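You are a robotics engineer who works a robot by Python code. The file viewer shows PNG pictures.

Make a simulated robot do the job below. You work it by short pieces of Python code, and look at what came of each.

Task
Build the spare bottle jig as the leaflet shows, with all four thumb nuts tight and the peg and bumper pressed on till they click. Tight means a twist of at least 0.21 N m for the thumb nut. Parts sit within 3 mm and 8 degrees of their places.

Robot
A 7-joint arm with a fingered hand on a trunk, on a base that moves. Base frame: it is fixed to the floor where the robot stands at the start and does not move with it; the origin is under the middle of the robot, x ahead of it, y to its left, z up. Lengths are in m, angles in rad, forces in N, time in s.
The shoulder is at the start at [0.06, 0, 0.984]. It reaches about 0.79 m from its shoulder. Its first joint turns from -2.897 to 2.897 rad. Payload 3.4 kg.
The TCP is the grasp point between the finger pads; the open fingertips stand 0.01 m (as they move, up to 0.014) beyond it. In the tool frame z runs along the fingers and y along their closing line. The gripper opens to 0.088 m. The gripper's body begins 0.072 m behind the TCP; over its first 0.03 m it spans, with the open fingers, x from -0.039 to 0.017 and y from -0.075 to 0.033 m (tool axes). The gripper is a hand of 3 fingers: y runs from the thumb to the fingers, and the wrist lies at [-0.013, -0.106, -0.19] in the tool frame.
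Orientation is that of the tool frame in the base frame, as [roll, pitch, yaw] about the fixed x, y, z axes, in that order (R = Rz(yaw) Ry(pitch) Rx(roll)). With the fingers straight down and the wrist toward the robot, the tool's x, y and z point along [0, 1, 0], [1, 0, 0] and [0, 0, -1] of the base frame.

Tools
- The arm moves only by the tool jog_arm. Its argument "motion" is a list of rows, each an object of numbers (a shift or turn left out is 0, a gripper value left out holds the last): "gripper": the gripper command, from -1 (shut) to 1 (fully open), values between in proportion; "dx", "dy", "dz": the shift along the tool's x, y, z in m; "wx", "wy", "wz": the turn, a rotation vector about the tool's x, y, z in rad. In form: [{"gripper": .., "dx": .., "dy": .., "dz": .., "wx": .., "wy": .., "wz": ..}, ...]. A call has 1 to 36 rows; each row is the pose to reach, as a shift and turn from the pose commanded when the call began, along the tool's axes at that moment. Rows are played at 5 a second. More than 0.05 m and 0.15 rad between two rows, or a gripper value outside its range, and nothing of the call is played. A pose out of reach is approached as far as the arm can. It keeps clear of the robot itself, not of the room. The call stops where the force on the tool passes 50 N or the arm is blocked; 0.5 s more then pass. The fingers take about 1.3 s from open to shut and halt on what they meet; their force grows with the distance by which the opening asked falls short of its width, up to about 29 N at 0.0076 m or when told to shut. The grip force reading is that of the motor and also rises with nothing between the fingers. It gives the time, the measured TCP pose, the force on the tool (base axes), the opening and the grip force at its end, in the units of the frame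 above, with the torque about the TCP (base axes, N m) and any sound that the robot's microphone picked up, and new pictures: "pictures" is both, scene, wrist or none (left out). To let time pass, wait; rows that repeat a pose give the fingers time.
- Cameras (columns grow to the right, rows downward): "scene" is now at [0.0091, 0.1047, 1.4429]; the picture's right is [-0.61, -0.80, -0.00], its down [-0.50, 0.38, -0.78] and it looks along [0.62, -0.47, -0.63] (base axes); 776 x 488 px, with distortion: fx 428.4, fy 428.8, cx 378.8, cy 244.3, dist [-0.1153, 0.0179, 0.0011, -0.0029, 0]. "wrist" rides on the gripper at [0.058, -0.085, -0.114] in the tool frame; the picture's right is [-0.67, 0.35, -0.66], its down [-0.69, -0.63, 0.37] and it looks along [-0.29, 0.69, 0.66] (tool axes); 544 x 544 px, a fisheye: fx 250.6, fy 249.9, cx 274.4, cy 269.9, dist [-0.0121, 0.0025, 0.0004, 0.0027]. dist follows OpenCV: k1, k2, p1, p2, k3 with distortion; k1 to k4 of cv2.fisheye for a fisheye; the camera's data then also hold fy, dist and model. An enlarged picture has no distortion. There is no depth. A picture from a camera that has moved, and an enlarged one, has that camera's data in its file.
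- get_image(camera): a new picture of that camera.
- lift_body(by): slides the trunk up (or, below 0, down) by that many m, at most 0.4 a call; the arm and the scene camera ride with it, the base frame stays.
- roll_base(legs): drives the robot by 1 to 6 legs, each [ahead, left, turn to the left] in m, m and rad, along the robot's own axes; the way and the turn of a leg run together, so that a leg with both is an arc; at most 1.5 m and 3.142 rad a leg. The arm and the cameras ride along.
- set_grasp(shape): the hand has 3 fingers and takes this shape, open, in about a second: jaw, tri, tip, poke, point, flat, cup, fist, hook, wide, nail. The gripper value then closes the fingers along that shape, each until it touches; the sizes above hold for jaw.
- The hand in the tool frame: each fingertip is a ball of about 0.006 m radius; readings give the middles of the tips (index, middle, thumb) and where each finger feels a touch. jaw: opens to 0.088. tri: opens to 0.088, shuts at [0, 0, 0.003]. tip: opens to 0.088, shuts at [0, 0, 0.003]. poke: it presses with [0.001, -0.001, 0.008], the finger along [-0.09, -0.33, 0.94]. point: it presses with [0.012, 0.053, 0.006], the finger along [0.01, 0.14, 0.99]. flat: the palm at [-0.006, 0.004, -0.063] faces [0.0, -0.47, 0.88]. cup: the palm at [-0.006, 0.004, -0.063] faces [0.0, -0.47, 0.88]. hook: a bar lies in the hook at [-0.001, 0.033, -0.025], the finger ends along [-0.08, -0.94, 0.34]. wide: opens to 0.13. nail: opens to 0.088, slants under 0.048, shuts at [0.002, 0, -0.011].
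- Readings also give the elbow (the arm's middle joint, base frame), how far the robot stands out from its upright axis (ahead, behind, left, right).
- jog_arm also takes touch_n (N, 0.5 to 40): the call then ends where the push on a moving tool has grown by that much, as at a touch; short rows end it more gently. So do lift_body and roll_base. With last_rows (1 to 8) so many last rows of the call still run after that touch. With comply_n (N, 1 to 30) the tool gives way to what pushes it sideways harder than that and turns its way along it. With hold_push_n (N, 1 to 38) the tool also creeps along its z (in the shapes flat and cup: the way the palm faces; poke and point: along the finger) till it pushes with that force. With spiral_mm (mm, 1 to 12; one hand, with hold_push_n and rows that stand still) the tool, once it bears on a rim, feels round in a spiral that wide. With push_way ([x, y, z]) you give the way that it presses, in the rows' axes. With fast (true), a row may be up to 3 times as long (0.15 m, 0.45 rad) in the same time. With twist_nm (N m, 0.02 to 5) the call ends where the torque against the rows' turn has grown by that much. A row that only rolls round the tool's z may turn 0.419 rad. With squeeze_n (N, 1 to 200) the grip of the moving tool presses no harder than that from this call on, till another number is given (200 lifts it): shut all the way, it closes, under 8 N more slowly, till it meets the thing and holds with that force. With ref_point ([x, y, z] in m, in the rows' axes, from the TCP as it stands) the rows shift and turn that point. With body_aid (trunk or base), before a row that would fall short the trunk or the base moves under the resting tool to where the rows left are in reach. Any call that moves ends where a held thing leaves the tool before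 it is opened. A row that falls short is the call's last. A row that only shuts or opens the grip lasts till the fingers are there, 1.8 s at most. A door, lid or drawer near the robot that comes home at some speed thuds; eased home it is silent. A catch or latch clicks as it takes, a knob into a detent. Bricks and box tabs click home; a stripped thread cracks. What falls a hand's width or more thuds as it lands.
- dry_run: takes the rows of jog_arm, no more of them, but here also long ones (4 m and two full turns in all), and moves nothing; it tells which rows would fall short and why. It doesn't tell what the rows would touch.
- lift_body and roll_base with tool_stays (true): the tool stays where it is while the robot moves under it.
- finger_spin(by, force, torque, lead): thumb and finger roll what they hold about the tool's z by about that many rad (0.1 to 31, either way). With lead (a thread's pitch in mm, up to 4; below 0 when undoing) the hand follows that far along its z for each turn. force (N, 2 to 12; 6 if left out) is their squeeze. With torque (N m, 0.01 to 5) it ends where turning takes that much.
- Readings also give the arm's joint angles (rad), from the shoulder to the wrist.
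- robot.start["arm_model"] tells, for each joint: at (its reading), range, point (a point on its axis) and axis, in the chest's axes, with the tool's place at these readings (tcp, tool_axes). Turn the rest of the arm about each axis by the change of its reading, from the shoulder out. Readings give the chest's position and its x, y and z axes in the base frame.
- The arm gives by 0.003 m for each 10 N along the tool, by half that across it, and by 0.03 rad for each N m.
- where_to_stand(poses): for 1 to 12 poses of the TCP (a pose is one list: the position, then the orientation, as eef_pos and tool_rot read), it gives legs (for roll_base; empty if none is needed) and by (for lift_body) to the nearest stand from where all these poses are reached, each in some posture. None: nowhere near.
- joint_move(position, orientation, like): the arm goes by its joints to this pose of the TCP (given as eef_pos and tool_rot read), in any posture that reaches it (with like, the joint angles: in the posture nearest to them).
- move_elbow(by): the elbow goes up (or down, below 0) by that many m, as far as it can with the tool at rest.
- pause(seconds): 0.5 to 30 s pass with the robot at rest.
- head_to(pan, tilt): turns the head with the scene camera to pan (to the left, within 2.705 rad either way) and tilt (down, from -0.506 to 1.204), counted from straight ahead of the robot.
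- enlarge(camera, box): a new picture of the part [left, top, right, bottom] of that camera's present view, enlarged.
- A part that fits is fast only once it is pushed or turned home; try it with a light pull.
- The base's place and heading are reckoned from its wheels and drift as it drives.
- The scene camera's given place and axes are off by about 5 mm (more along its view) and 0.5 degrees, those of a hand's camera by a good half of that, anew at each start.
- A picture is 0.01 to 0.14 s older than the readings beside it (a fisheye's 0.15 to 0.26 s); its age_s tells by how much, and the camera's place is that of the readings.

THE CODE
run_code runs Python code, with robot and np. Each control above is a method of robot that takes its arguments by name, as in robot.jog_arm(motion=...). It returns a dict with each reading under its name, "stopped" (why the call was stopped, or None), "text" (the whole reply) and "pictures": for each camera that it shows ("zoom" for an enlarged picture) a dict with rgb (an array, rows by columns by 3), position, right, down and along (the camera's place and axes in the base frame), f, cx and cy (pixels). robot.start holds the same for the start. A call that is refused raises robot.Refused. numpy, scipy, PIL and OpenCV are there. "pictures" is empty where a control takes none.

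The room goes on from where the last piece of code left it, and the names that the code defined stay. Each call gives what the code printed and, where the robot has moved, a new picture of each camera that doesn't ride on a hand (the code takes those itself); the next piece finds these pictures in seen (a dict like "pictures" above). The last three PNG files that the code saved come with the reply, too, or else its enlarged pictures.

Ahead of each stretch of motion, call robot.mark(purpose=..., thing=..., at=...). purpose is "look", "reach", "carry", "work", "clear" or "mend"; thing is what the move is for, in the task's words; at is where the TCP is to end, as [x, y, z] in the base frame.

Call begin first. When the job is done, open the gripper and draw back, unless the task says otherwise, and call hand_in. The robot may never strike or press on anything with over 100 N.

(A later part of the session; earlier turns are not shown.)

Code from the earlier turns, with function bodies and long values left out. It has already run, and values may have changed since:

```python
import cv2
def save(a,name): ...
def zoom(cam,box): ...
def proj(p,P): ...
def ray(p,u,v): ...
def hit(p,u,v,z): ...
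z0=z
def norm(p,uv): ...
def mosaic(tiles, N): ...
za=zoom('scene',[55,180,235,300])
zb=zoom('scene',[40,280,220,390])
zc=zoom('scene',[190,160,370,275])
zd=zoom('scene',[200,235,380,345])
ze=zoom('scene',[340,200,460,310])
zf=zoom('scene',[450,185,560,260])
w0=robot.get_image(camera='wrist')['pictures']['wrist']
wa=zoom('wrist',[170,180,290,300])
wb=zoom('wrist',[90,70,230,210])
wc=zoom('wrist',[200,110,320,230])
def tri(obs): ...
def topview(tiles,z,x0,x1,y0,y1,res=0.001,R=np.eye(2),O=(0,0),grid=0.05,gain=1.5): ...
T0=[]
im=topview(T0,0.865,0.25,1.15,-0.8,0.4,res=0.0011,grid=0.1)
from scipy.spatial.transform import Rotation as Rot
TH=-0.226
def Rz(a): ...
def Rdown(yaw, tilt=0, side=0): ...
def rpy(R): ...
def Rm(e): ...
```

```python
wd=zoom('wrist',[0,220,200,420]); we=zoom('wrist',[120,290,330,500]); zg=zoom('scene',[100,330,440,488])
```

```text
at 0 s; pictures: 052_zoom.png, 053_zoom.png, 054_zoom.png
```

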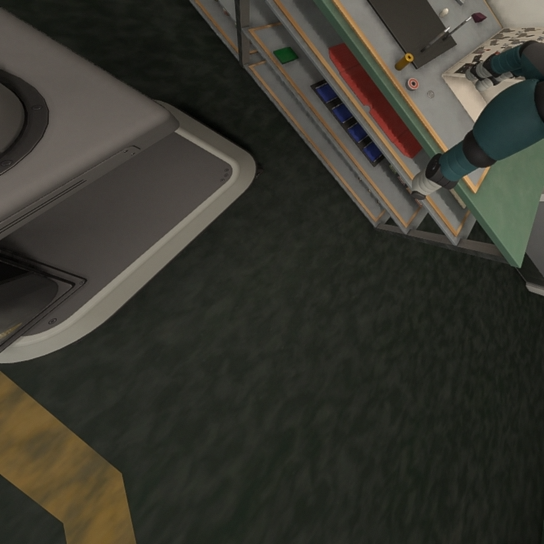

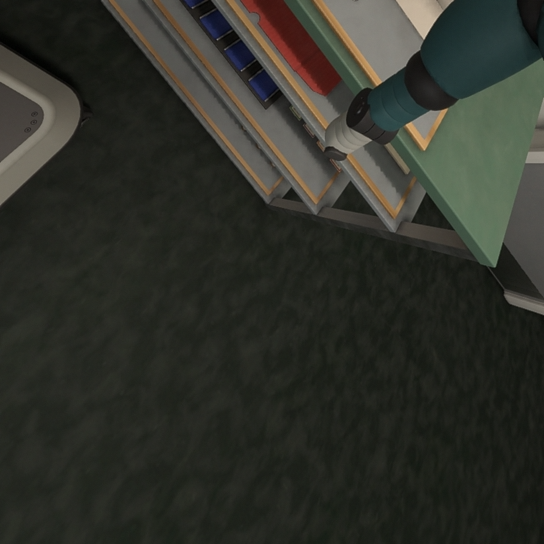

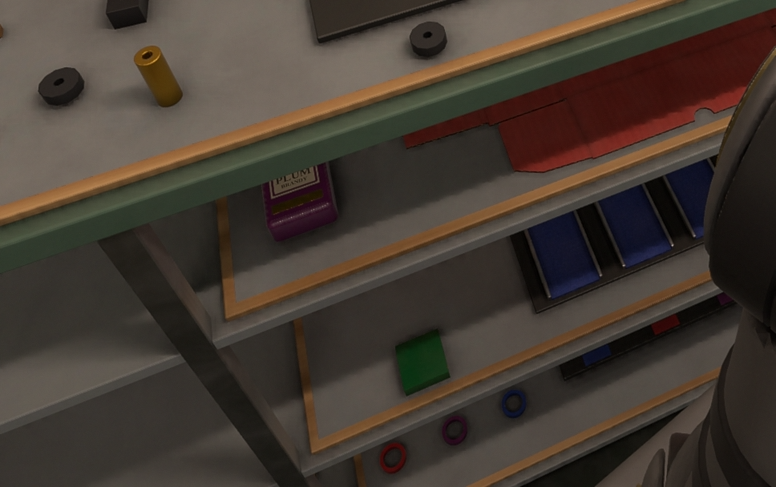

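```python
def hitplane(p,u,v,n,d):
    r=ray(p,u,v);o=np.array(p['position']);n=np.array(n);return o+r*(d-o@n)/(r@n)
for uv in [(230,207),(130,295)]:
    print(hitplane(wd,*uv,[0,1,0],-0.237))
for zz in (0.1,0.2,0.3):
    print(zz,hit(wd,200,122,zz),hit(wd,235,144,zz),hit(wd,230,207,zz),hit(wd,130,295,zz))
Ra=Rz(TH)
for n,o in dict(shelf1=[(zg,226,317),(wb,154,413)],leg=[(zg,212,343),(wb,134,409)],green=[(zg,422,362),(wd,286,55)]).items():
    X,e=tri(o);print(n,X,Ra.T@X,e)
for uv in [(0,272),(400,140)]: print(Ra.T@hit(zg,*uv,0.83))
for uv in [(0,245),(400,115)]: print(Ra.T@hit(zg,*uv,0.862))
AM=robot.start['arm_model']
q0=np.array(AM['at']);PT=np.array(AM['point']);AX=np.array(AM['axis']);AX/=np.linalg.norm(AX,axis=1)[:,None];RNG=np.array(AM['range'])
Rt0=np.array(AM['tool_axes']).T;u_,s_,v_=np.linalg.svd(Rt0);Rt0=u_@v_
def fk(q,full=False):
    R=np.eye(3);t=np.zeros(3);pts=[];axs=[]
    for i in range(7):
        pts.append(R@PT[i]+t);axs.append(R@AX[i])
        Ri=Rot.from_rotvec(AX[i]*(q[i]-q0[i])).as_matrix()
        t=t+R@(PT[i]-Ri@PT[i]);R=R@Ri
    p=R@np.array(AM['tcp'])+t
    return (p,R@Rt0,np.array(pts),np.array(axs)) if full else (p,R@Rt0)
def ik(p,R,q,n=150,wq=0.0):
    q=np.array(q,float)
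    for k in range(n):
        pp,RR,pts,axs=fk(q,True)
        e=np.concatenate([p-pp,0.25*Rot.from_matrix(R@RR.T).as_rotvec()])
        if np.linalg.norm(e)<2e-4:break
        J=np.concatenate([np.cross(axs,pp-pts),0.25*axs],1).T
        free=np.ones(7)
        for it in range(3):
            Jf=J*free
            dq=Jf.T@np.linalg.solve(Jf@Jf.T+3e-4*np.eye(6),e)
            bad=((q+dq>RNG[:,1])&(dq>0)|(q+dq<RNG[:,0])&(dq<0))&(free>0)&((q>RNG[:,1]-1e-3)|(q<RNG[:,0]+1e-3))
            if not bad.any():break
            free[bad]=0
        dq*=min(1,0.25/max(np.abs(dq).max(),1e-9))
        q=np.clip(q+dq,RNG[:,0],RNG[:,1])
    return q,np.linalg.norm(e)
print(fk(np.array([0,0,0,0.035,0,0,0]),True))
```

```text
[ 0.1258 -0.237   0.7479]
[ 0.0646 -0.237   0.9261]
0.1 [0.254  0.0517 0.1   ] [ 0.2533 -0.0757  0.1   ] [ 0.1043 -0.2246  0.1   ] [-0.1258 -0.213   0.1   ]
0.2 [0.2445 0.0261 0.2   ] [ 0.2438 -0.0904  0.2   ] [ 0.1076 -0.2265  0.2   ] [-0.1027 -0.2159  0.2   ]
0.3 [0.235  0.0005 0.3   ] [ 0.2344 -0.1051  0.3   ] [ 0.1109 -0.2284  0.3   ] [-0.0797 -0.2188  0.3   ]
shelf1 [0.5248 0.1694 0.637 ] [0.4735 0.2827 0.637 ] [0.8, 0.8]
leg [0.5179 0.1874 0.6247] [0.4627 0.2987 0.6247] [0.4, 0.4]
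green [0.5311 0.0283 0.3285] [0.5113 0.1466 0.3285] [0.5, 0.5]
[0.4547 0.3806 0.83  ]
[0.4465 0.1031 0.83  ]
[0.4516 0.3678 0.862 ]
[0.4445 0.0982 0.862 ]
(array([0.1094, 0.0124, 0.7865]), array([[ 0.0002, -0.7766,  0.63  ],
       [ 1.    ,  0.0001, -0.0002],
       [ 0.0001,  0.63  ,  0.7766]]), array([[ 0.0607, -0.0001, -0.1532],
       [ 0.0608, -0.0001,  0.0003],
       [ 0.0608, -0.0002,  0.0784],
       [ 0.0952, -0.0001,  0.2607],
       [ 0.0645, -0.0002,  0.3613],
       [ 0.0721, -0.0002,  0.5723],
       [ 0.0746, -0.0002,  0.6423]]), array([[-0.0008,  0.0001, -1.    ],
       [ 0.0001,  1.    ,  0.0001],
       [ 0.0008, -0.0001,  1.    ],
       [ 0.0001,  1.    ,  0.0001],
       [ 0.0357, -0.    ,  0.9994],
       [ 0.0001,  1.    ,  0.0001],
       [ 0.0357, -0.0001,  0.9994]]))
at 0 s; pictures: none, as the robot has not moved
```

```python
import time
TH=-0.235
LAST=[robot.start]
def upd(r,show=True):
    LAST[0]=r
    if show:
        ks=['time_s','eef_pos','tool_rot','wrist_force','wrist_torque','grip_width','gripper_force']
        print('stopped:',r['stopped'],'|',' '.join('%s=%s'%(k.replace('wrist_',''),np.array(r[k]).tolist()) for k in ks if k in r))
    return r
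def arcleg(dx,dy,th):
    if abs(th)<1e-6: return [dx,dy,0.0]
    V=np.array([[np.sin(th)/th,-(1-np.cos(th))/th],[(1-np.cos(th))/th,np.sin(th)/th]])
    a=np.linalg.solve(V,[dx,dy]);return [float(a[0]),float(a[1]),float(th)]
tgt=Rz(TH)@np.array([0.185,0.2,0])
leg=arcleg(tgt[0]+0.0029,tgt[1]-0.001,TH);print(tgt,leg)
robot.mark(purpose='reach',thing='red shim',at=[0.899,0.146,0.87])
r=upd(robot.roll_base(legs=[leg]));print(r['text'])
r=upd(robot.head_to(pan=-0.3,tilt=0.8));print(r['text'])
```

```text
[0.2265 0.1514 0.    ] [0.21065197158044216, 0.17668659137577428, -0.235]
stopped: None | time_s=2.2 eef_pos=[0.3863, -0.1973, 1.1518] tool_rot=[3.139, 0.0, 1.34] force=[0.4, 0.0, -0.3] torque=[0.0, 0.02, 0.03] grip_width=0.0876 gripper_force=0.1
time_s: 2.2
eef_pos: [0.3863, -0.1973, 1.1518]
tool_rot: [3.139, 0.0, 1.34]
wrist_force: [0.4, 0.0, -0.3]
wrist_torque: [0.0, 0.02, 0.03]
grip_width: 0.0876
gripper_force: 0.1
shape: jaw
fingertips: [[0.0056, 0.0493, 0.002], [-0.0094, 0.0504, 0.0027], [0.0001, -0.0501, 0.0006]]
joint angles: [0.757, -0.035, -0.592, 1.393, 0.609, 1.606, -1.274]
elbow: [0.2846, 0.1108, 1.2441]
trunk travel left (down, up): [-0.457, 0.133]
robot x, y, heading: [0.233, 0.1483, -0.232]
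stands out: [0.294, 0.28, 0.278, 0.361]
chest position: [0.2312, 0.1527, 0.984]
chest axes: [[0.9737, -0.2278, 0.0007], [0.2278, 0.9737, -0.0002], [-0.0006, 0.0003, 1.0]]
head pan, tilt: [-0.651, 0.682]
stopped: None | time_s=3.4 eef_pos=[0.3861, -0.1974, 1.1518] tool_rot=[3.139, 0.0, 1.34] force=[0.1, 0.1, -0.7] torque=[-0.02, -0.01, 0.01] grip_width=0.0876 gripper_force=0.1
time_s: 3.4
eef_pos: [0.3861, -0.1974, 1.1518]
tool_rot: [3.139, 0.0, 1.34]
wrist_force: [0.1, 0.1, -0.7]
wrist_torque: [-0.02, -0.01, 0.01]
grip_width: 0.0876
gripper_force: 0.1
shape: jaw
fingertips: [[0.0056, 0.0493, 0.002], [-0.0094, 0.0504, 0.0027], [0.0001, -0.0501, 0.0006]]
joint angles: [0.757, -0.035, -0.592, 1.393, 0.609, 1.606, -1.274]
elbow: [0.2846, 0.1108, 1.2441]
trunk travel left (down, up): [-0.457, 0.133]
robot x, y, heading: [0.2328, 0.1482, -0.232]
stands out: [0.293, 0.28, 0.278, 0.361]
chest position: [0.2309, 0.1525, 0.984]
chest axes: [[0.9738, -0.2276, 0.0008], [0.2276, 0.9738, -0.0001], [-0.0008, 0.0003, 1.0]]
head pan, tilt: [-0.302, 0.798]
at 3 s; pictures: scene
```

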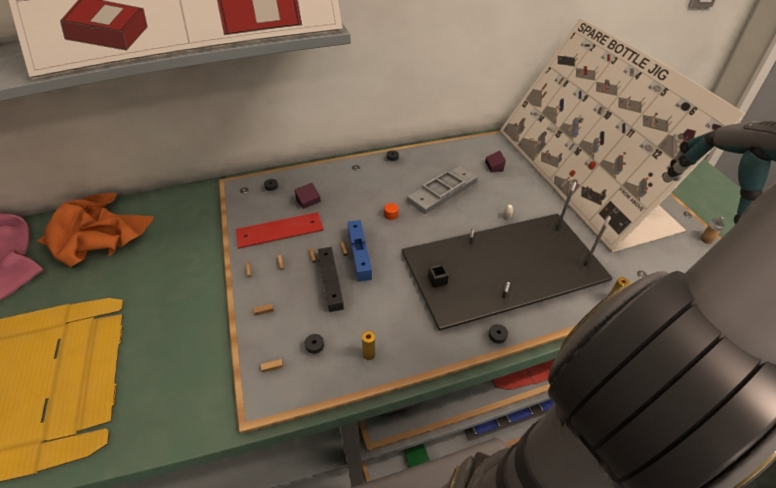

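```python
from scipy.optimize import least_squares
from scipy import ndimage as ndi
CAL={'scene':np.zeros(6),'wrist':np.zeros(6)}
ST={0:np.array([-TH,0,0.]),1:np.array([-TH,0,0.])}
STAND=[1]
def b2t(P,s=None):
    S=ST[STAND[0] if s is None else s];return np.array(P)@Rz(S[0]).T+np.array([S[1],S[2],0])
def t2b(P,s=None):
    S=ST[STAND[0] if s is None else s];return (np.array(P)-np.array([S[1],S[2],0]))@Rz(S[0])
def Rb2t(R,s=None): return Rz(ST[STAND[0] if s is None else s][0])@R
def Rt2b(R,s=None): return Rz(-ST[STAND[0] if s is None else s][0])@R
def tag(p,cam,s=None):
    p['cam']=cam;p['stand']=STAND[0] if s is None else s
    M=np.stack([p['right'],p['down'],p['along']],1);u,_,v=np.linalg.svd(M);p['R0']=u@v
    p['eef']=np.array(LAST[0]['eef_pos']);p['Reef']=Rm(LAST[0]['tool_rot'])
    return p
def campose(p,cal=None,st=None):
    c=(cal or CAL)[p['cam']];S=(st or ST)[p['stand']]
    R=p['R0']@Rot.from_rotvec(c[:3]).as_matrix();o=np.array(p['position'])+p['R0']@c[3:6]
    Z=Rz(S[0]);return Z@R,Z@o+np.array([S[1],S[2],0])
def pj(p,P,pose=None):
    R,o=pose or campose(p);Q=(np.array(P,float)-o)@R
    x=Q[...,0]/Q[...,2];y=Q[...,1]/Q[...,2]
    m=p.get('model')
    if m=='fisheye':
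        rr=np.hypot(Q[...,0],Q[...,1])+1e-12;t=np.arctan2(rr,Q[...,2]);k=p['dist'];td=t*(1+k[0]*t**2+k[1]*t**4+k[2]*t**6+k[3]*t**8)
        x=Q[...,0]/rr*td;y=Q[...,1]/rr*td
    elif m=='radial':
        k=p['dist'];r2=x*x+y*y;g=1+k[0]*r2+k[1]*r2**2
        x,y=x*g+2*k[2]*x*y+k[3]*(r2+2*x*x),y*g+k[2]*(r2+2*y*y)+2*k[3]*x*y
    return np.stack([x*p['f']+p['cx'],y*p.get('fy',p['f'])+p['cy']],-1)
def rayT(p,u,v):
    R,o=campose(p);m=p.get('model')
    if m:
        K=np.array([[p['f'],0,p['cx']],[0,p['fy'],p['cy']],[0,0,1]]);uv=np.array([[[u,v]]],float)
        n=(cv2.fisheye.undistortPoints(uv,K,np.array(p['dist'])) if m=='fisheye' else cv2.undistortPoints(uv,K,np.array(p['dist'])))[0,0]
    else: n=[(u-p['cx'])/p['f'],(v-p['cy'])/p['f']]
    d=R@np.array([n[0],n[1],1]);return o,d/np.linalg.norm(d)
def hitT(p,u,v,z):
    o,d=rayT(p,u,v);return o+d*(z-o[2])/d[2]
def triT(obs):
    A=np.zeros((3,3));b=np.zeros(3);R=[]
    for p,u,v in obs:
        o,d=rayT(p,u,v);M=np.eye(3)-np.outer(d,d);A+=M;b+=M@o;R.append((M,o))
    X=np.linalg.solve(A,b)
    return X,[round(float(np.linalg.norm(M@(X-o)))*1000,2) for M,o in R]
def full(cam): return tag(robot.get_image(camera=cam)['pictures'][cam],cam)
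def zoomT(F,P,size=0.03,minpx=None):
    cam=F['cam'];h,w=F['rgb'].shape[:2];c=pj(F,P);R,o=campose(F)
    if ((np.array(P)-o)@R)[2]<0.3*np.linalg.norm(np.array(P)-o): return None
    if not(8<c[0]<w-8 and 8<c[1]<h-8): return None
    s=size/np.linalg.norm(np.array(P)-o)*F['f']
    bh=min(max(s,minpx or h/6),h);bw=bh*w/h
    x0=np.clip(c[0]-bw/2,0,w-bw);y0=np.clip(c[1]-bh/2,0,h-bh)
    try: return tag(zoom(cam,[x0,y0,min(x0+bw,w),min(y0+bh,h)]),cam)
    except robot.Refused as e: print(e);return None
for p in (za,zb,zc,zd,ze,zf,zg,z0,*T0): tag(p,'scene',0)
for p in (wa,wb,wc,wd,we,w0): tag(p,'wrist',0)
t=time.time();S1=full('scene');W1=full('wrist');print(time.time()-t)
print(triT([(tag(robot.start['pictures']['scene'],'scene',0),144,82),(S1,351,33)]))
t=time.time()
s1a=zoomT(S1,[0.9,0.33,0.865],0.2);s1b=zoomT(S1,[0.9,0.03,0.865],0.2);s1c=zoomT(S1,[0.6,0.3,0.865],0.2);print(time.time()-t)
```

```text
2.9475536346435547
(array([0.8403, 0.1851, 1.2107]), [1.96, 1.96])
3.927471160888672
at 3 s; pictures: 060_zoom.png, 061_zoom.png, 062_zoom.png
```

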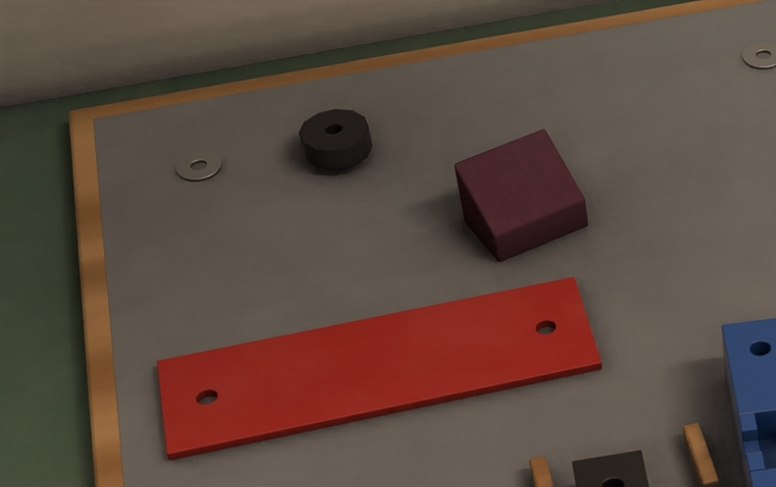

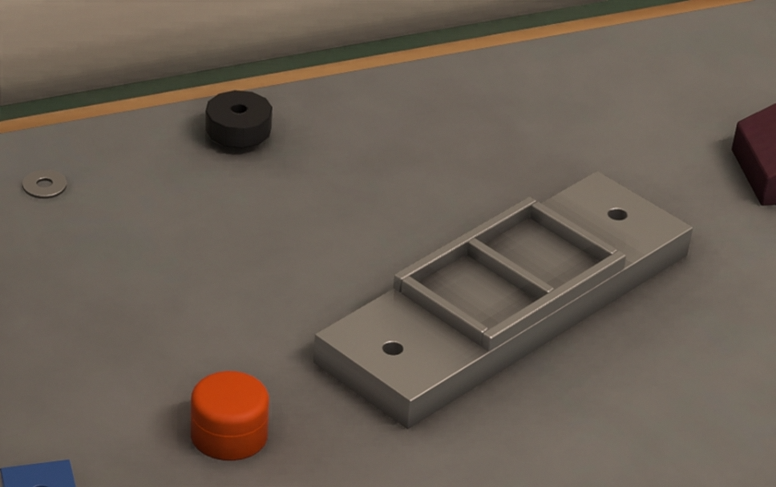

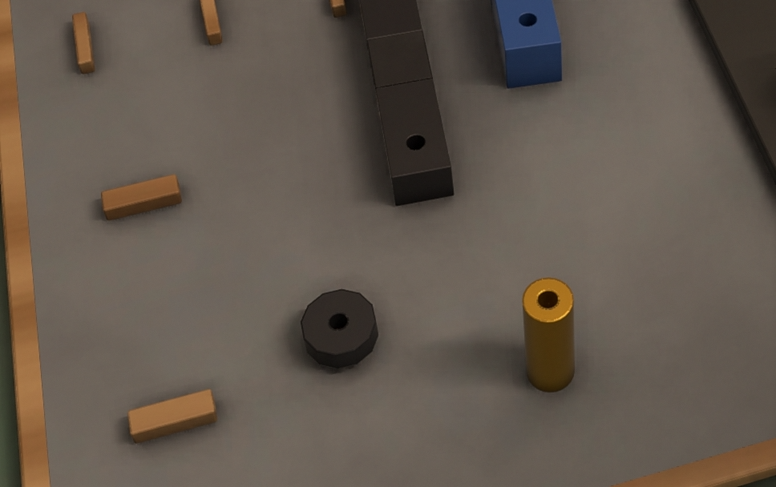

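```python
def circ(C,r,n=(0,0,1),N=48,a0=0,a1=2*np.pi):
    n=np.array(n,float);n/=np.linalg.norm(n);e1=np.cross(n,[0,1,0] if abs(n[1])<0.9 else [0,0,1]);e1/=np.linalg.norm(e1)
    if abs(n[2])>0.99: e1=np.array([1,0,0.])-n*n[0];e1/=np.linalg.norm(e1)
    e2=np.cross(n,e1);t=np.linspace(a0,a1,N,endpoint=False)
    return np.array(C)+r*(np.cos(t)[:,None]*e1+np.sin(t)[:,None]*e2)
def gray(p,s=1.0):
    key='g%.1f'%s
    if key not in p:
        g=np.log(p['rgb'].astype(np.float32)+12);p[key]=cv2.GaussianBlur(g,(0,0),s)
    return p[key]
def samp(g,uv):
    sh=uv.shape[:-1];m=uv.reshape(-1,2)
    return np.stack([ndi.map_coordinates(g[...,k],[m[:,1],m[:,0]],order=1,mode='nearest') for k in range(3)],-1).reshape(sh+(3,))
def edge_off(p,uv,nr,w=4,s=1.0,sign=0):
    t=np.arange(-w,w+0.01,0.25);g=gray(p,s)
    pr=samp(g,uv[:,None]+t[None,:,None]*nr[:,None]);d=np.gradient(pr,axis=1)*4
    m=np.linalg.norm(d,axis=-1) if sign==0 else np.maximum(sign*d.mean(-1),0)*1.7
    mw=m*np.exp(-0.5*(t/(w*0.9))**2);k=mw.argmax(1);i=np.arange(len(k))
    return t[k],m[i,k]*((k>0)&(k<len(t)-1))
def fitcirc(p,C,r,n=(0,0,1),search=0.006,sign=1,scales=(0.85,0.92,1,1.08,1.17)):
    E=pj(p,circ(C,r,n));c=pj(p,C);D=E-c;T=np.roll(E,-1,0)-np.roll(E,1,0);nr=np.stack([T[:,1],-T[:,0]],1);nr/=np.linalg.norm(nr,axis=1)[:,None]
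    if (nr*D).sum()<0:nr=-nr
    ppm=np.linalg.norm(D,axis=1).max()/r;W=int(search*ppm)+2
    g=gray(p,1.5).mean(-1);gx=cv2.Sobel(g,cv2.CV_32F,1,0)/8;gy=cv2.Sobel(g,cv2.CV_32F,0,1)/8;h,w=g.shape
    ox,oy=np.meshgrid(np.arange(-W,W+1),np.arange(-W,W+1));best=(-1,)
    for s in scales:
        Pp=np.round(c+D*s).astype(int);X=np.clip(Pp[:,0,None,None]+ox,0,w-1);Y=np.clip(Pp[:,1,None,None]+oy,0,h-1)
        v=gx[Y,X]*nr[:,0,None,None]+gy[Y,X]*nr[:,1,None,None];v=np.abs(v) if sign==0 else v*sign
        sc=(np.sign(v)*np.sqrt(np.abs(v))).mean(0);k=np.unravel_index(sc.argmax(),sc.shape)
        if sc[k]>best[0]:best=(sc[k],ox[k],oy[k],s)
    x=np.array(best[1:],float)
    for it in range(3):
        uv=c+x[:2]+D*x[2];off,m=edge_off(p,uv,nr,w=3,sign=sign);wt=np.sqrt(np.minimum(m/(np.median(m)+1e-6),1.0))
        A=np.concatenate([nr,(nr*D).sum(1)[:,None]],1)
        dx=least_squares(lambda d:wt*(A@d-off),np.zeros(3),loss='soft_l1',f_scale=0.4).x;x+=dx
    res=np.median(np.abs(A@dx-off))
    return dict(uv=c+x[:2],r=r*x[2],res=res,score=best[0],E=c+x[:2]+D*x[2],ppm=ppm)
def crop(p,c,half,curves=(),label='',out=128,gain=1.6):
    k=out/(2*half);M=np.array([[k,0,out/2-c[0]*k],[0,k,out/2-c[1]*k]])
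    im=np.clip(cv2.warpAffine(p['rgb'],M,(out,out),flags=cv2.INTER_CUBIC).astype(float)*gain,0,255).astype(np.uint8)
    for E in curves:
        for q in E[::2]:
            q=M@np.append(q,1);cv2.circle(im,(int(q[0]*16),int(q[1]*16)),10,(0,255,0),-1,cv2.LINE_AA,4)
    cv2.putText(im,label,(2,11),0,0.4,(255,255,0),1);return im
def sheet(ims,name='sheet.png',cols=8):
    if not ims:return
    ims=list(ims);cols=min(cols,len(ims))
    while len(ims)%cols:ims.append(np.zeros_like(ims[0]))
    save(np.concatenate([np.concatenate(ims[i:i+cols],1) for i in range(0,len(ims),cols)],0),name)
# landmarks: name -> [pos(T), radius, sign]
LM={}
def setlm(n,P,r,sign=1): LM[n]=dict(P=np.array(P,float),r=r,sign=sign)
for n,o,r_,sg in [('wash1',[(za,192,178),(s1a,198,165)],0.009,0),('wash2',[(zc,48,161),(s1b,44,183)],0.009,0),('nut1',[(za,290,146),(s1a,334,129)],0.0032,1),('nut2',[(zc,194,102),(s1b,239,108)],0.0032,1),
 ('redL',[(za,147,325),(s1a,207,396)],0.0037,0),('redR',[(za,409,263),(s1a,546,326)],0.0037,0),('crL',[(zc,252,249),(s1b,393,348)],0.0037,1),('crR',[(zc,440,154),(s1b,618,214)],0.0037,1),
 ('blueF',[(za,538,261),(s1a,760,348)],0.0037,1),('blueN',[(za,524,376),(s1c,528,20)],0.0037,1),('blkN',[(zb,463,99),(s1c,416,142)],0.0037,1),('blkF',[(za,408,356),(s1a,613,484)],0.0037,1),
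 ('nut3',[(zb,348,250),(s1c,338,321)],0.0032,1),('spL',[(zb,506,203),(s1c,548,299)],0.0035,1)]:
    X,e=triT(o);setlm(n,X,r_,sg);print(n,X,e)
setlm('nut4',b2t([0.4981,-0.0525,0.8783],0),0.0032);setlm('wash3',b2t([0.4467,-0.3627,0.869],0),0.009,0)
setlm('bear',b2t([0.4279,-0.3138,0.8822],0),0.004);setlm('spR',b2t([0.4432,-0.2673,0.9186],0),0.0035)
OBS=[]
def measure(F,names,pics=None,search=0.006,store=True,name='sheet.png'):
    ims=[];out={}
    for n in names:
        L=LM[n];p=None
        if pics is None: p=zoomT(F,L['P'])
        else:
            bm=0
            for q in pics:
                c=pj(q,L['P']);h,w=q['rgb'].shape[:2];m=min(c[0],w-c[0],c[1],h-c[1])
                if m>12 and min(m,40)*q['f']>bm: bm=min(m,40)*q['f'];p=q
        if p is None: continue
        f=fitcirc(p,L['P'],L['r'],L.get('n',(0,0,1)),search=search,sign=L['sign'])
        ims.append(crop(p,f['uv'],max(L['r']*1.6,0.008)*f['ppm'],[f['E']],'%s %.1f'%(n,f['r']*2000)))
        lite={k:v for k,v in p.items() if k in('position','R0','f','cx','cy','cam','stand')}
        out[n]=dict(n=n,p=lite,uv=f['uv'],r=f['r'],res=f['res'],score=f['score'],pic=p)
    if name: sheet(ims,name)
    return out if name else (out,ims)
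m0,i0=measure(None,list(LM),[za,zb,zc,zd,ze]+T0,name=None)
m0w,i1=measure(None,['wash3','bear','spR','wash2','crL','crR','nut2','spL','nut4'],[wa,wb,wc],name=None)
m1,i2=measure(S1,[n for n in LM if n not in('bear','spR','wash3')],name=None)
m1w,i3=measure(W1,list(LM),name=None)
sheet(i0+i1,'s0.png',9);sheet(i2+i3,'s1.png',9)
```

```text
wash1 [0.9664 0.4009 0.8741] [0.69, 0.69]
wash2 [0.9693 0.156  0.8765] [0.29, 0.29]
nut1 [0.9552 0.3434 0.8881] [0.6, 0.6]
nut2 [0.9772 0.0679 0.891 ] [0.1, 0.1]
redL [0.8179 0.4077 0.8803] [0.71, 0.71]
redR [0.8163 0.2813 0.8822] [0.26, 0.26]
crL [0.807  0.0637 0.893 ] [0.07, 0.07]
crR [ 0.8586 -0.052   0.893 ] [0.34, 0.34]
blueF [0.7565 0.2121 0.9055] [0.16, 0.16]
blueN [0.663  0.2233 0.9074] [0.12, 0.12]
blkN [0.6179 0.2831 0.9012] [0.06, 0.06]
blkF [0.7106 0.2764 0.9005] [0.03, 0.03]
nut3 [0.5486 0.3288 0.8965] [0.31, 0.31]
spL [0.5131 0.257  0.9316] [0.06, 0.06]
at 3 s; pictures: s0.png, s1.png
```

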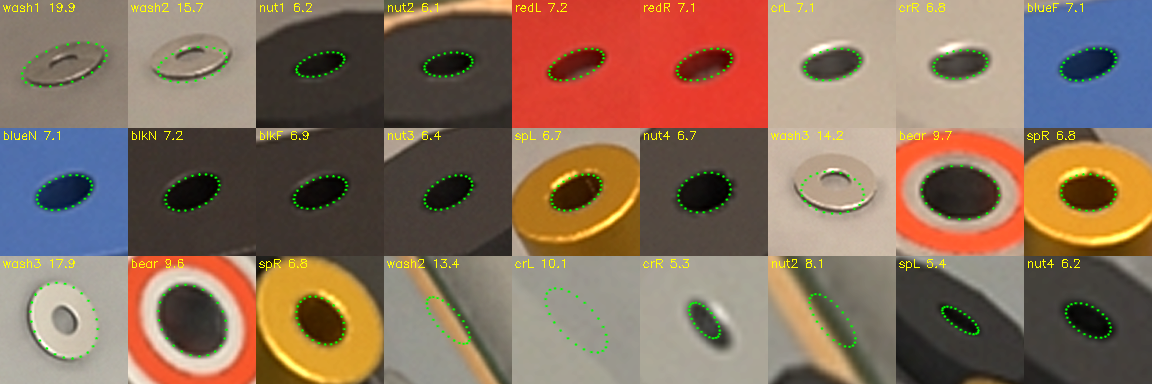

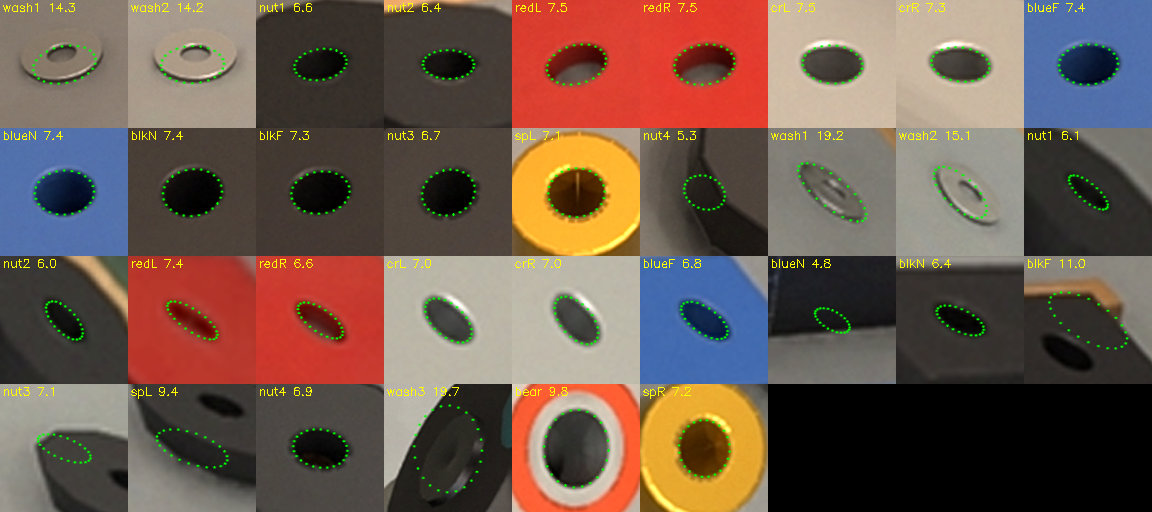

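```python
def add(m,skip=(),only=None):
    for n,o in m.items():
        if n in skip or (only and n not in only): continue
        OBS.append(dict(n=LM[n].get('id',n),p=o['p'],uv=np.array(o['uv'])))
PRI=[]  # extra priors: (name, axis, value, sigma)
PTS={}
def ba(verbose=True,fix=1,freecal=True):
    names=sorted({o['n'] for o in OBS});sts=[s for s in ST if s!=fix]
    for n in names:
        if n not in PTS: PTS[n]=LM[n]['P'].copy()
    x0=np.concatenate([CAL['scene'],CAL['wrist']]+[ST[s] for s in sts]+[PTS[n] for n in names]);ix={n:12+3*len(sts)+3*i for i,n in enumerate(names)}
    def unpack(x):
        st=dict(ST);st.update({s:x[12+3*i:15+3*i] for i,s in enumerate(sts)});return {'scene':x[:6],'wrist':x[6:12]},st
    def f(x,raw=False):
        cal,st=unpack(x);out=[];cache={};rw=[]
        for o in OBS:
            p=o['p'];k=(p['cam'],p['stand'],tuple(p['position']),tuple(p['R0'][:,2]))
            if k not in cache: cache[k]=campose(p,cal,st)
            P=x[ix[o['n']]:ix[o['n']]+3];d=np.linalg.norm(P-cache[k][1]);Q=(P-cache[k][1])@cache[k][0]
            e=(Q[:2]/Q[2]-(o['uv']-[p['cx'],p['cy']])/p['f'])*(Q[2]/d)**1.5*d
            rw.append(e);out.append(e/(np.hypot(0.0002,0.0005*d)*o.get('s',1)))
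        if raw:return np.array(rw)
        out+= [x[:3]/0.007,x[3:6]/0.005,x[6:9]/0.004,x[9:12]/0.003]
        for i,s in enumerate(sts): out.append((x[12+3*i:15+3*i]-np.array([-TH,0,0]))/np.array([0.03,0.03,0.03]))
        for n,a,v,s in PRI:
            if n in ix: out.append([(x[ix[n]+a]-v)/s])
        for n in names: out.append((x[ix[n]:ix[n]+3]-PTS[n])/0.05)
        return np.concatenate(out)
    sol=least_squares(f,x0,loss='soft_l1',f_scale=1.5,x_scale=0.001,max_nfev=40);x=sol.x
    cal,st=unpack(x);CAL.update({k:v.copy() for k,v in cal.items()});ST.update({k:np.array(v) for k,v in st.items()})
    sd=np.sqrt(np.diag(np.linalg.pinv(sol.jac.T@sol.jac)))
    for n in names: PTS[n]=x[ix[n]:ix[n]+3].copy()
    for n in LM:
        if LM[n].get('id',n) in ix: LM[n]['P']=PTS[LM[n].get('id',n)].copy()
    rw=np.linalg.norm(f(x,True),axis=1)*1000
    print('rms mm',np.sqrt((rw**2).mean()).round(2),'n',len(rw),'worst',[(i,OBS[i]['n'],OBS[i]['p']['cam'],OBS[i]['p']['stand'],rw[i].round(1)) for i in np.argsort(-rw)[:4]])
    print('scene',CAL['scene'],'wrist',CAL['wrist'],'sd',sd[6:12]);print({s:ST[s] for s in sts})
    if verbose:
        for n in (names if verbose is True else verbose): print(n,PTS[n],(sd[ix[n]:ix[n]+3]*1000).round(1))
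W_=('wash1','wash2','wash3')
add(m0,W_);add(m0w,only=('bear','spR','nut4'));add(m1,W_+('nut4',));add(m1w,only=('nut1','nut2','redL','redR','crL','crR','blueF','blkN','nut4','bear','spR'))
ba()
```

```text
rms mm 0.1 n 41 worst [(np.int64(12), 'nut4', 'scene', 0, np.float64(0.2)), (np.int64(17), 'nut4', 'wrist', 0, np.float64(0.2)), (np.int64(8), 'blkN', 'scene', 0, np.float64(0.2)), (np.int64(26), 'blkN', 'scene', 1, np.float64(0.2))]
scene [-0.0008  0.0007  0.0005  0.0057  0.0009  0.0115] wrist [ 0.0008  0.0016 -0.005   0.0028 -0.0001 -0.0023] sd [0.003  0.0035 0.0025 0.0031 0.0025 0.003 ]
{0: array([ 0.243 ,  0.0013, -0.0034])}
bear [ 0.4893 -0.2074  0.8856] [3.9 4.6 5.2]
blkF [0.7126 0.2691 0.8933] [5.7 3.  4.8]
blkN [0.6223 0.2755 0.8928] [4.7 2.8 4.6]
blueF [0.7578 0.2053 0.8994] [6.  2.9 4.5]
blueN [0.6668 0.216  0.8999] [5.2 2.7 4.6]
crL [0.8065 0.0581 0.8884] [6.5 3.1 4.5]
crR [ 0.8572 -0.0562  0.8889] [7.2 3.8 4.6]
nut1 [0.9472 0.3356 0.8877] [8.  3.9 4.9]
nut2 [0.9707 0.0638 0.8891] [8.3 3.5 4.7]
nut3 [0.5533 0.3212 0.8871] [4.2 3.  4.8]
nut4 [0.4898 0.0582 0.8864] [3.6 2.5 5. ]
redL [0.8156 0.3996 0.8766] [6.7 4.  5. ]
redR [0.8154 0.2742 0.8776] [6.6 3.3 4.8]
spL [0.5179 0.2493 0.9229] [3.8 2.6 4.4]
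spR [ 0.4913 -0.1589  0.9229] [3.8 4.  4.8]
at 3 s; pictures: none, as the robot has not moved
```

```python
from scipy.spatial.transform import Slerp
def cur():
    r=LAST[0];return b2t(r['eef_pos']),Rb2t(Rm(r['tool_rot']))
def gval(w): return float(np.clip(w/0.044-1,-1,1))
def mkrow(P,R,g=None,base=None):
    P0,R0=base or cur();d=R0.T@(np.array(P)-P0);w=Rot.from_matrix(R0.T@R).as_rotvec()
    row=dict(dx=float(d[0]),dy=float(d[1]),dz=float(d[2]),wx=float(w[0]),wy=float(w[1]),wz=float(w[2]))
    if g is not None: row['gripper']=float(g)
    return row
def plan(wps,step=0.04,rstep=0.14,blend=0.03,ease=True,start=None):
    P0,R0=start or cur();Ps=[P0];Rs=[R0]
    for w in wps: Ps.append(np.array(w[0],float));Rs.append(Rs[-1] if len(w)<2 or w[1] is None else w[1])
    # dense polyline in 'row' units
    L=[max(np.linalg.norm(Ps[i+1]-Ps[i])/step,np.linalg.norm(Rot.from_matrix(Rs[i].T@Rs[i+1]).as_rotvec())/rstep,1e-4) for i in range(len(wps))]
    s=np.concatenate([[0],np.cumsum(L)]);sl=Slerp(s,Rot.from_matrix(Rs));Ps=np.array(Ps)
    pos=lambda t:np.array([np.interp(t,s,Ps[:,k]) for k in range(3)])
    tot=s[-1]
    if ease and tot>1.0:
        n=int(np.ceil(tot+1));v=np.ones(n);v[0]=0.5;v[-1]=0.5;ts=np.cumsum(v)/v.sum()*tot
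    else:
        n=int(np.ceil(tot-1e-6));ts=np.arange(1,n+1)/n*tot
    out=[]
    for t in ts:
        t=min(t,tot);h=min(blend/step,t,tot-t)
        P=np.mean([pos(t+u*h) for u in np.linspace(-1,1,7)],0) if h>1e-6 else pos(t)
        out.append((P,sl(t).as_matrix()))
    return out
def rows_of(poses,g=None,g0=None):
    rows=[mkrow(P,R) for P,R in poses]
    if g is not None:
        k=0 if g0 is None else min(len(rows)-1,int(g0*len(rows)))
        for r in rows[k:]: r['gripper']=float(g)
    return rows
def go(wps,g=None,g0=None,step=0.04,rstep=0.14,blend=0.03,ease=True,hold=0,dry=False,show=True,**kw):
    poses=plan(wps,step,rstep,blend,ease);poses+=[poses[-1]]*hold
    if dry:
        print('dry',len(poses),robot.dry_run(motion=rows_of(poses[::max(1,len(poses)//18)][:-1]+[poses[-1]]))['text']);return
    while poses:
        R0=cur()[1];k=0
        while k<min(36,len(poses)) and np.linalg.norm(Rot.from_matrix(R0.T@poses[k][1]).as_rotvec())<3.0:k+=1
        r=upd(robot.jog_arm(motion=rows_of(poses[:k],g,g0),**kw),False);poses=poses[k:]
        if r['stopped']:break
    if show: rep(r)
    return r
def ang(R):
    # yaw of tool y, and lean of z
    z=R[:,2];return np.arctan2(R[1,1],R[0,1]),z[:2]
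def rep(r=None):
    r=r or LAST[0];P,R=cur();y,l=ang(R);Z=Rz(ST[STAND[0]][0])
    print('t%.0f'%r['time_s'],'stop:',r['stopped'],'P',P,'yaw %.3f'%y,'lean',l.round(3),'F',(Z@r['wrist_force']).round(1),'M',(Z@r['wrist_torque']).round(2),'w',r['grip_width'],'gf',r['gripper_force'],'q',np.round(r['joint angles'],2).tolist())
    known=('time_s','eef_pos','tool_rot','wrist_','grip_width','gripper_force','shape','fingertips','joint angles','elbow','trunk travel','robot x','stands out','chest','head pan','pictures','at ')
    ex=[l for l in r['text'].split('\n') if not l.startswith(known)]
    if ex: print('   ',' | '.join(ex))
def mark(purpose,thing,P): robot.mark(purpose=purpose,thing=thing,at=[float(v) for v in t2b(P)])
def shoulder(): return b2t(np.array(LAST[0]['chest position'])+np.array(LAST[0]['chest axes']).T@PT[1])
def ikT(P,R,q=None):
    r=LAST[0];C=np.array(r['chest axes']).T
    return ik(C.T@(t2b(P)-np.array(r['chest position'])),C.T@Rt2b(R),r['joint angles'] if q is None else q)
zt=0.877
cs=np.array([hitT(s1a,u,v,zt) for u,v in [(157,361),(574,278),(601,366),(167,455)]]);print(cs,np.linalg.norm(cs-np.roll(cs,1,0),axis=1))
print(cur(),shoulder())
go([([0.62,0.12,1.03],Rdown(0.1)),([0.815,0.337,0.93],Rdown(0))],dry=True)
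```

```text
[[0.8397 0.4154 0.877 ]
 [0.8402 0.2583 0.877 ]
 [0.7889 0.2585 0.877 ]
 [0.7891 0.4153 0.877 ]] [0.0506 0.1571 0.0513 0.1568]
(array([ 0.4215, -0.1021,  1.1518]), array([[-0.0042,  1.    ,  0.0026],
       [ 1.    ,  0.0042,  0.    ],
       [-0.    ,  0.0026, -1.    ]])) [0.2498 0.2023 0.9843]
dry 17 every row is in reach
fingertips at the last pose, as now bent (base frame): [[0.92, 0.132, 0.927], [0.918, 0.118, 0.926], [0.823, 0.15, 0.929]]
at 3 s; pictures: scene
```

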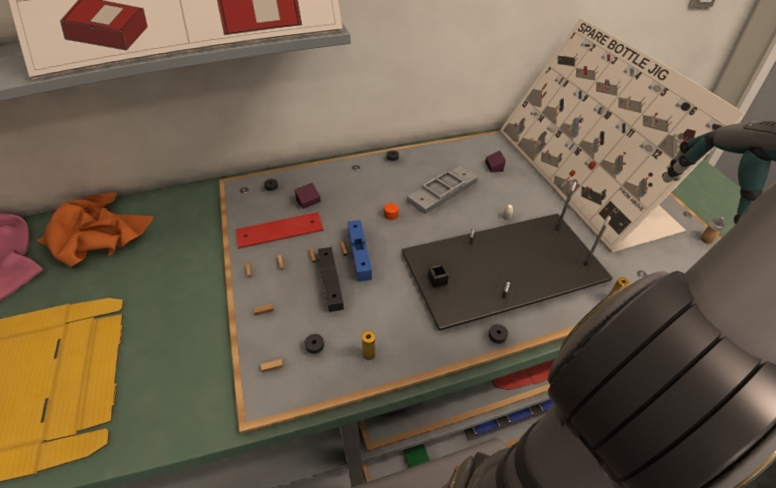

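```python
KP={'studN':b2t([0.5468,-0.1076,0.9079],0),'studF':b2t([0.6715,-0.1378,0.9072],0),'rodN':b2t([0.521,-0.2818,0.9891],0),'rodF':b2t([0.6127,-0.3052,0.9874],0),
'rodNb':b2t([0.521,-0.2818,0.88],0),'rodFb':b2t([0.6127,-0.3052,0.88],0),'sock':np.array([0.61,0.115,0.895]),'peg':np.array([0.72,-0.085,0.885]),'bump':np.array([0.79,0.128,0.885]),
'wedge1':np.array([0.895,0.275,0.885]),'wedge2':np.array([0.875,-0.15,0.885]),'blue':np.array([0.712,0.21,0.9]),'blk':np.array([0.667,0.272,0.89]),'crad':np.array([0.832,0,0.89])}
Z1={n:zoomT(S1,P) for n,P in KP.items()}
mark('reach','red shim',[0.815,0.337,0.88])
r=upd(robot.set_grasp(shape='nail'),False);print(r['fingertips'],r['grip_width'])
go([([0.60,0.08,1.02],Rdown(0))],g=gval(0.062))
print(LAST[0]['fingertips'])
W2=full('wrist');save(cv2.resize(W2['rgb'],None,fx=1.5,fy=1.5,interpolation=cv2.INTER_CUBIC),'w.png')
```

```text
[[-0.0002, 0.0475, 0.0023], [-0.0074, -0.0023, -0.0373], [0.0001, -0.0501, 0.0006]] 0.0863
t7 stop: None P [0.6016 0.0793 1.0183] yaw 0.004 lean [0.003 0.   ] F [-0.8  0.  -1.1] M [-0.    0.01 -0.01] w 0.0618 gf 0.0 q [0.49, -0.24, -0.02, 2.04, 0.41, 0.81, -0.71]
    joints allow a turn about the tool's z of: [2.443, -2.094]
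[[-0.0002, 0.0369, -0.0017], [-0.0063, -0.0033, -0.039], [-0.0001, -0.0368, -0.0026]]
at 7 s; pictures: scene, w.png
```

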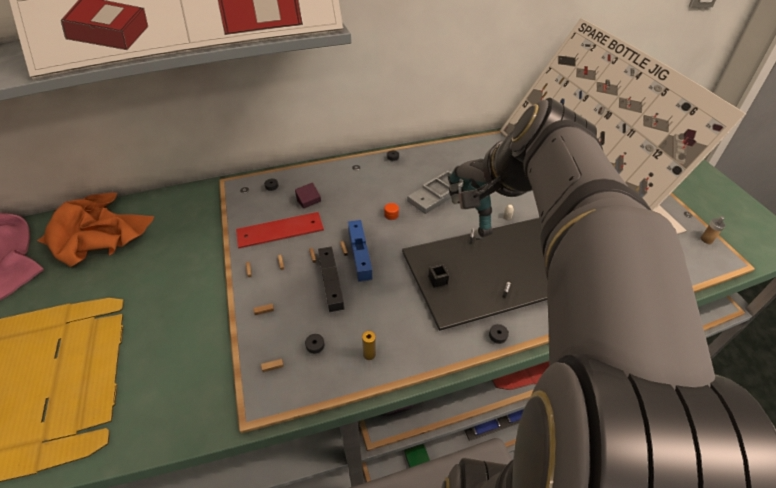

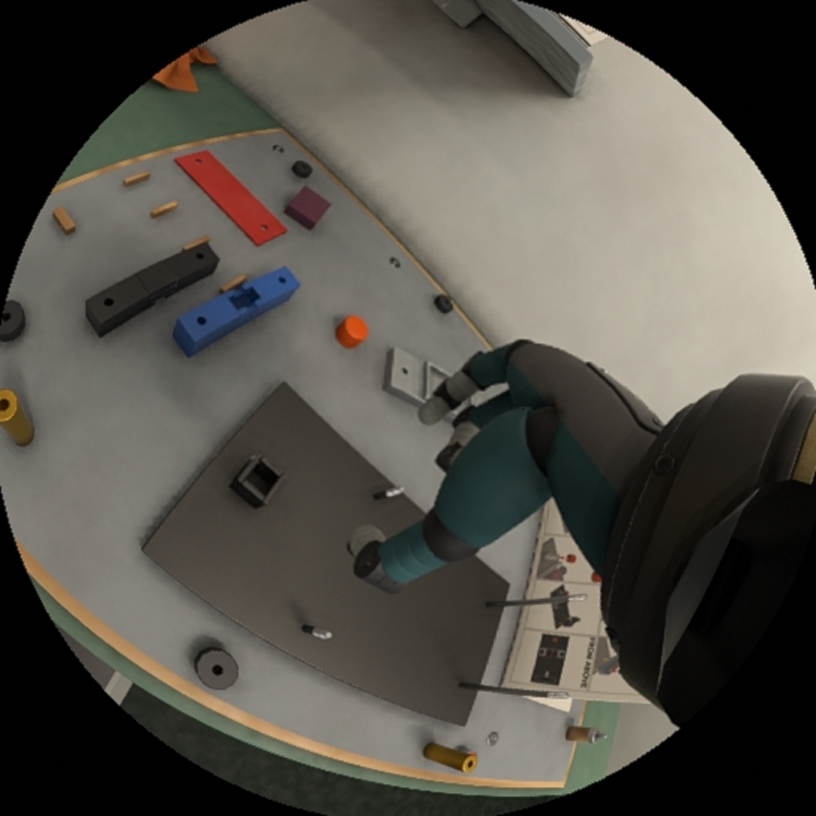

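```python
m2=measure(W2,['nut1','nut2','redL','redR','crL','blueF','blueN','blkN','blkF','nut3','spL','nut4','spR'],search=0.008)
Z2={n:zoomT(W2,KP[n]) for n in ['studN','studF','rodN','rodF','rodNb','rodFb','sock','bump','wedge1','blue','blk']}
ims=[]
for n in ['studN','studF','rodN','rodF','sock']:
    for Z in (Z1,Z2):
        p=Z[n];c=pj(p,KP[n]-[0,0,0.008]);ppm=np.linalg.norm(pj(p,KP[n]+campose(p)[0][:,0]*0.001)-pj(p,KP[n]))*1000
        ims.append(crop(p,c,0.028*ppm,[],n,out=240))
sheet(ims,'s1.png',5)
```

```text
at 7 s; pictures: sheet.png, s1.png
```

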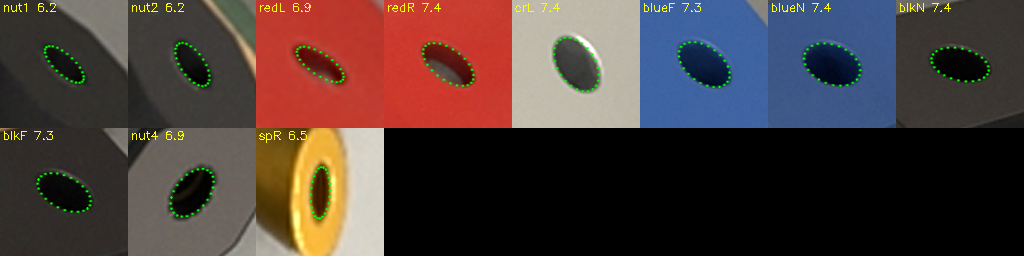

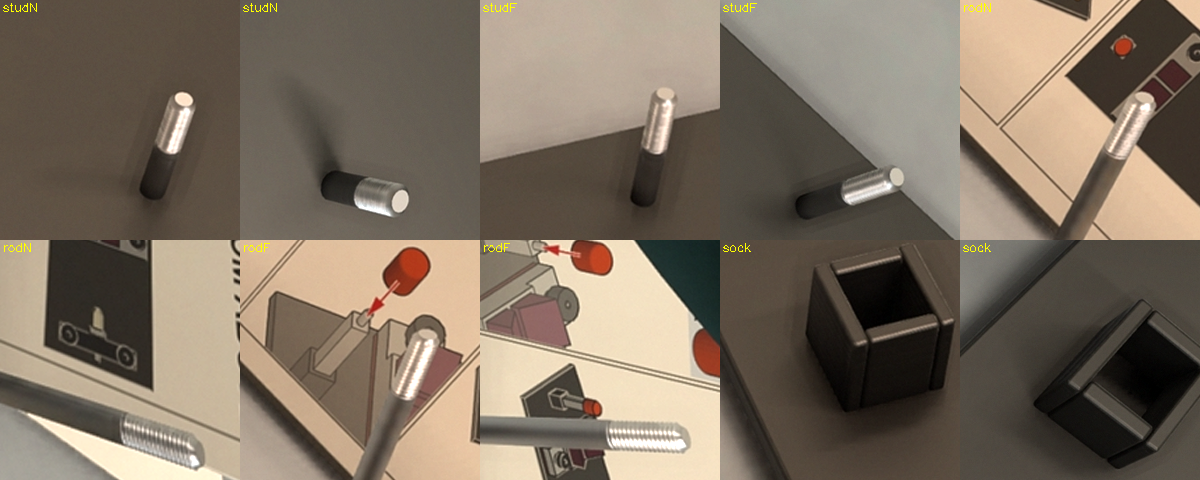

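```python
def ppmat(p,P): return np.linalg.norm(pj(p,np.array(P)+campose(p)[0][:,0]*0.001)-pj(p,P))*1000
def lite(p): return {k:v for k,v in p.items() if k in('position','R0','f','cx','cy','cam','stand')}
clk={('studN',0):(183,99),('studN',1):(160,201),('studF',0):(185,93),('studF',1):(177,177),('rodN',0):(186,97),('rodN',1):(199,215),('rodF',0):(189,95),('rodF',1):(206,200),
('studNb',0):(152,187),('studNb',1):(93,186),('studFb',0):(164,196),('studFb',1):(86,206)}
tmp=[]
for (n,i),uv in clk.items():
    k=n[:-1] if n.endswith('b') else n
    p=(Z1,Z2)[i][k];c=pj(p,KP[k]-[0,0,0.008]);half=0.028*ppmat(p,KP[k]);q=c+(np.array(uv)-120)*half/120
    tmp.append(dict(n=n,p=lite(p),uv=q,s=1.5 if n.startswith('stud') and not n.endswith('b') else 3))
    if n not in LM: setlm(n,KP[k],0.002,-1)
OBS+=tmp;add(m2);ba()
```

```text
code18:21: RuntimeWarning: invalid value encountered in scalar power
  e=(Q[:2]/Q[2]-(o['uv']-[p['cx'],p['cy']])/p['f'])*(Q[2]/d)**1.5*d
rms mm 0.18 n 64 worst [(np.int64(51), 'studFb', 'scene', 1, np.float64(0.4)), (np.int64(5), 'crR', 'scene', 0, np.float64(0.4)), (np.int64(17), 'nut4', 'wrist', 0, np.float64(0.4)), (np.int64(30), 'nut1', 'wrist', 1, np.float64(0.4))]
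scene [-0.0054  0.0058  0.0014  0.0051 -0.0011  0.0173] wrist [-0.0064  0.0024 -0.0048  0.0004 -0.002  -0.0011] sd [0.0016 0.002  0.0017 0.002  0.0022 0.0022]
{0: array([ 0.244 ,  0.0029, -0.0007])}
bear [ 0.486  -0.2046  0.8886] [1.5 1.7 2.9]
blkF [0.7109 0.2657 0.8923] [1.9 2.  2.9]
blkN [0.6209 0.2725 0.8927] [1.6 1.9 2.9]
blueF [0.7549 0.2023 0.8986] [1.9 2.  2.9]
blueN [0.6655 0.2132 0.899 ] [1.8 1.9 2.9]
crL [0.8024 0.0563 0.8877] [1.8 2.  2.9]
crR [ 0.8526 -0.0573  0.8878] [2.2 2.1 3.1]
nut1 [0.9437 0.3307 0.8852] [2.4 2.3 3. ]
nut2 [0.9655 0.0611 0.8872] [2.2 2.2 3. ]
nut3 [0.5533 0.318  0.8867] [2.  1.8 3.2]
nut4 [0.4879 0.0576 0.8881] [1.4 1.8 2.8]
redL [0.8133 0.3946 0.8751] [2.  2.2 2.9]
redR [0.8124 0.2702 0.8763] [2.1 2.1 2.9]
rodF [ 0.6525 -0.1535  0.996 ] [2.6 4.2 3.5]
rodN [ 0.5624 -0.1533  0.9961] [1.7 3.3 3.2]
spL [0.5181 0.2469 0.9225] [1.8 1.8 3.1]
spR [ 0.4885 -0.1567  0.925 ] [1.5 1.8 2.8]
studF [0.6701 0.0166 0.918 ] [4.4 3.6 6.1]
studFb [0.6694 0.017  0.8854] [5.8 4.6 8.8]
studN [0.5459 0.0171 0.9181] [1.5 1.9 3.2]
studNb [0.5455 0.0175 0.8859] [1.7 2.4 4.2]
at 7 s; pictures: none, as the robot has not moved
```

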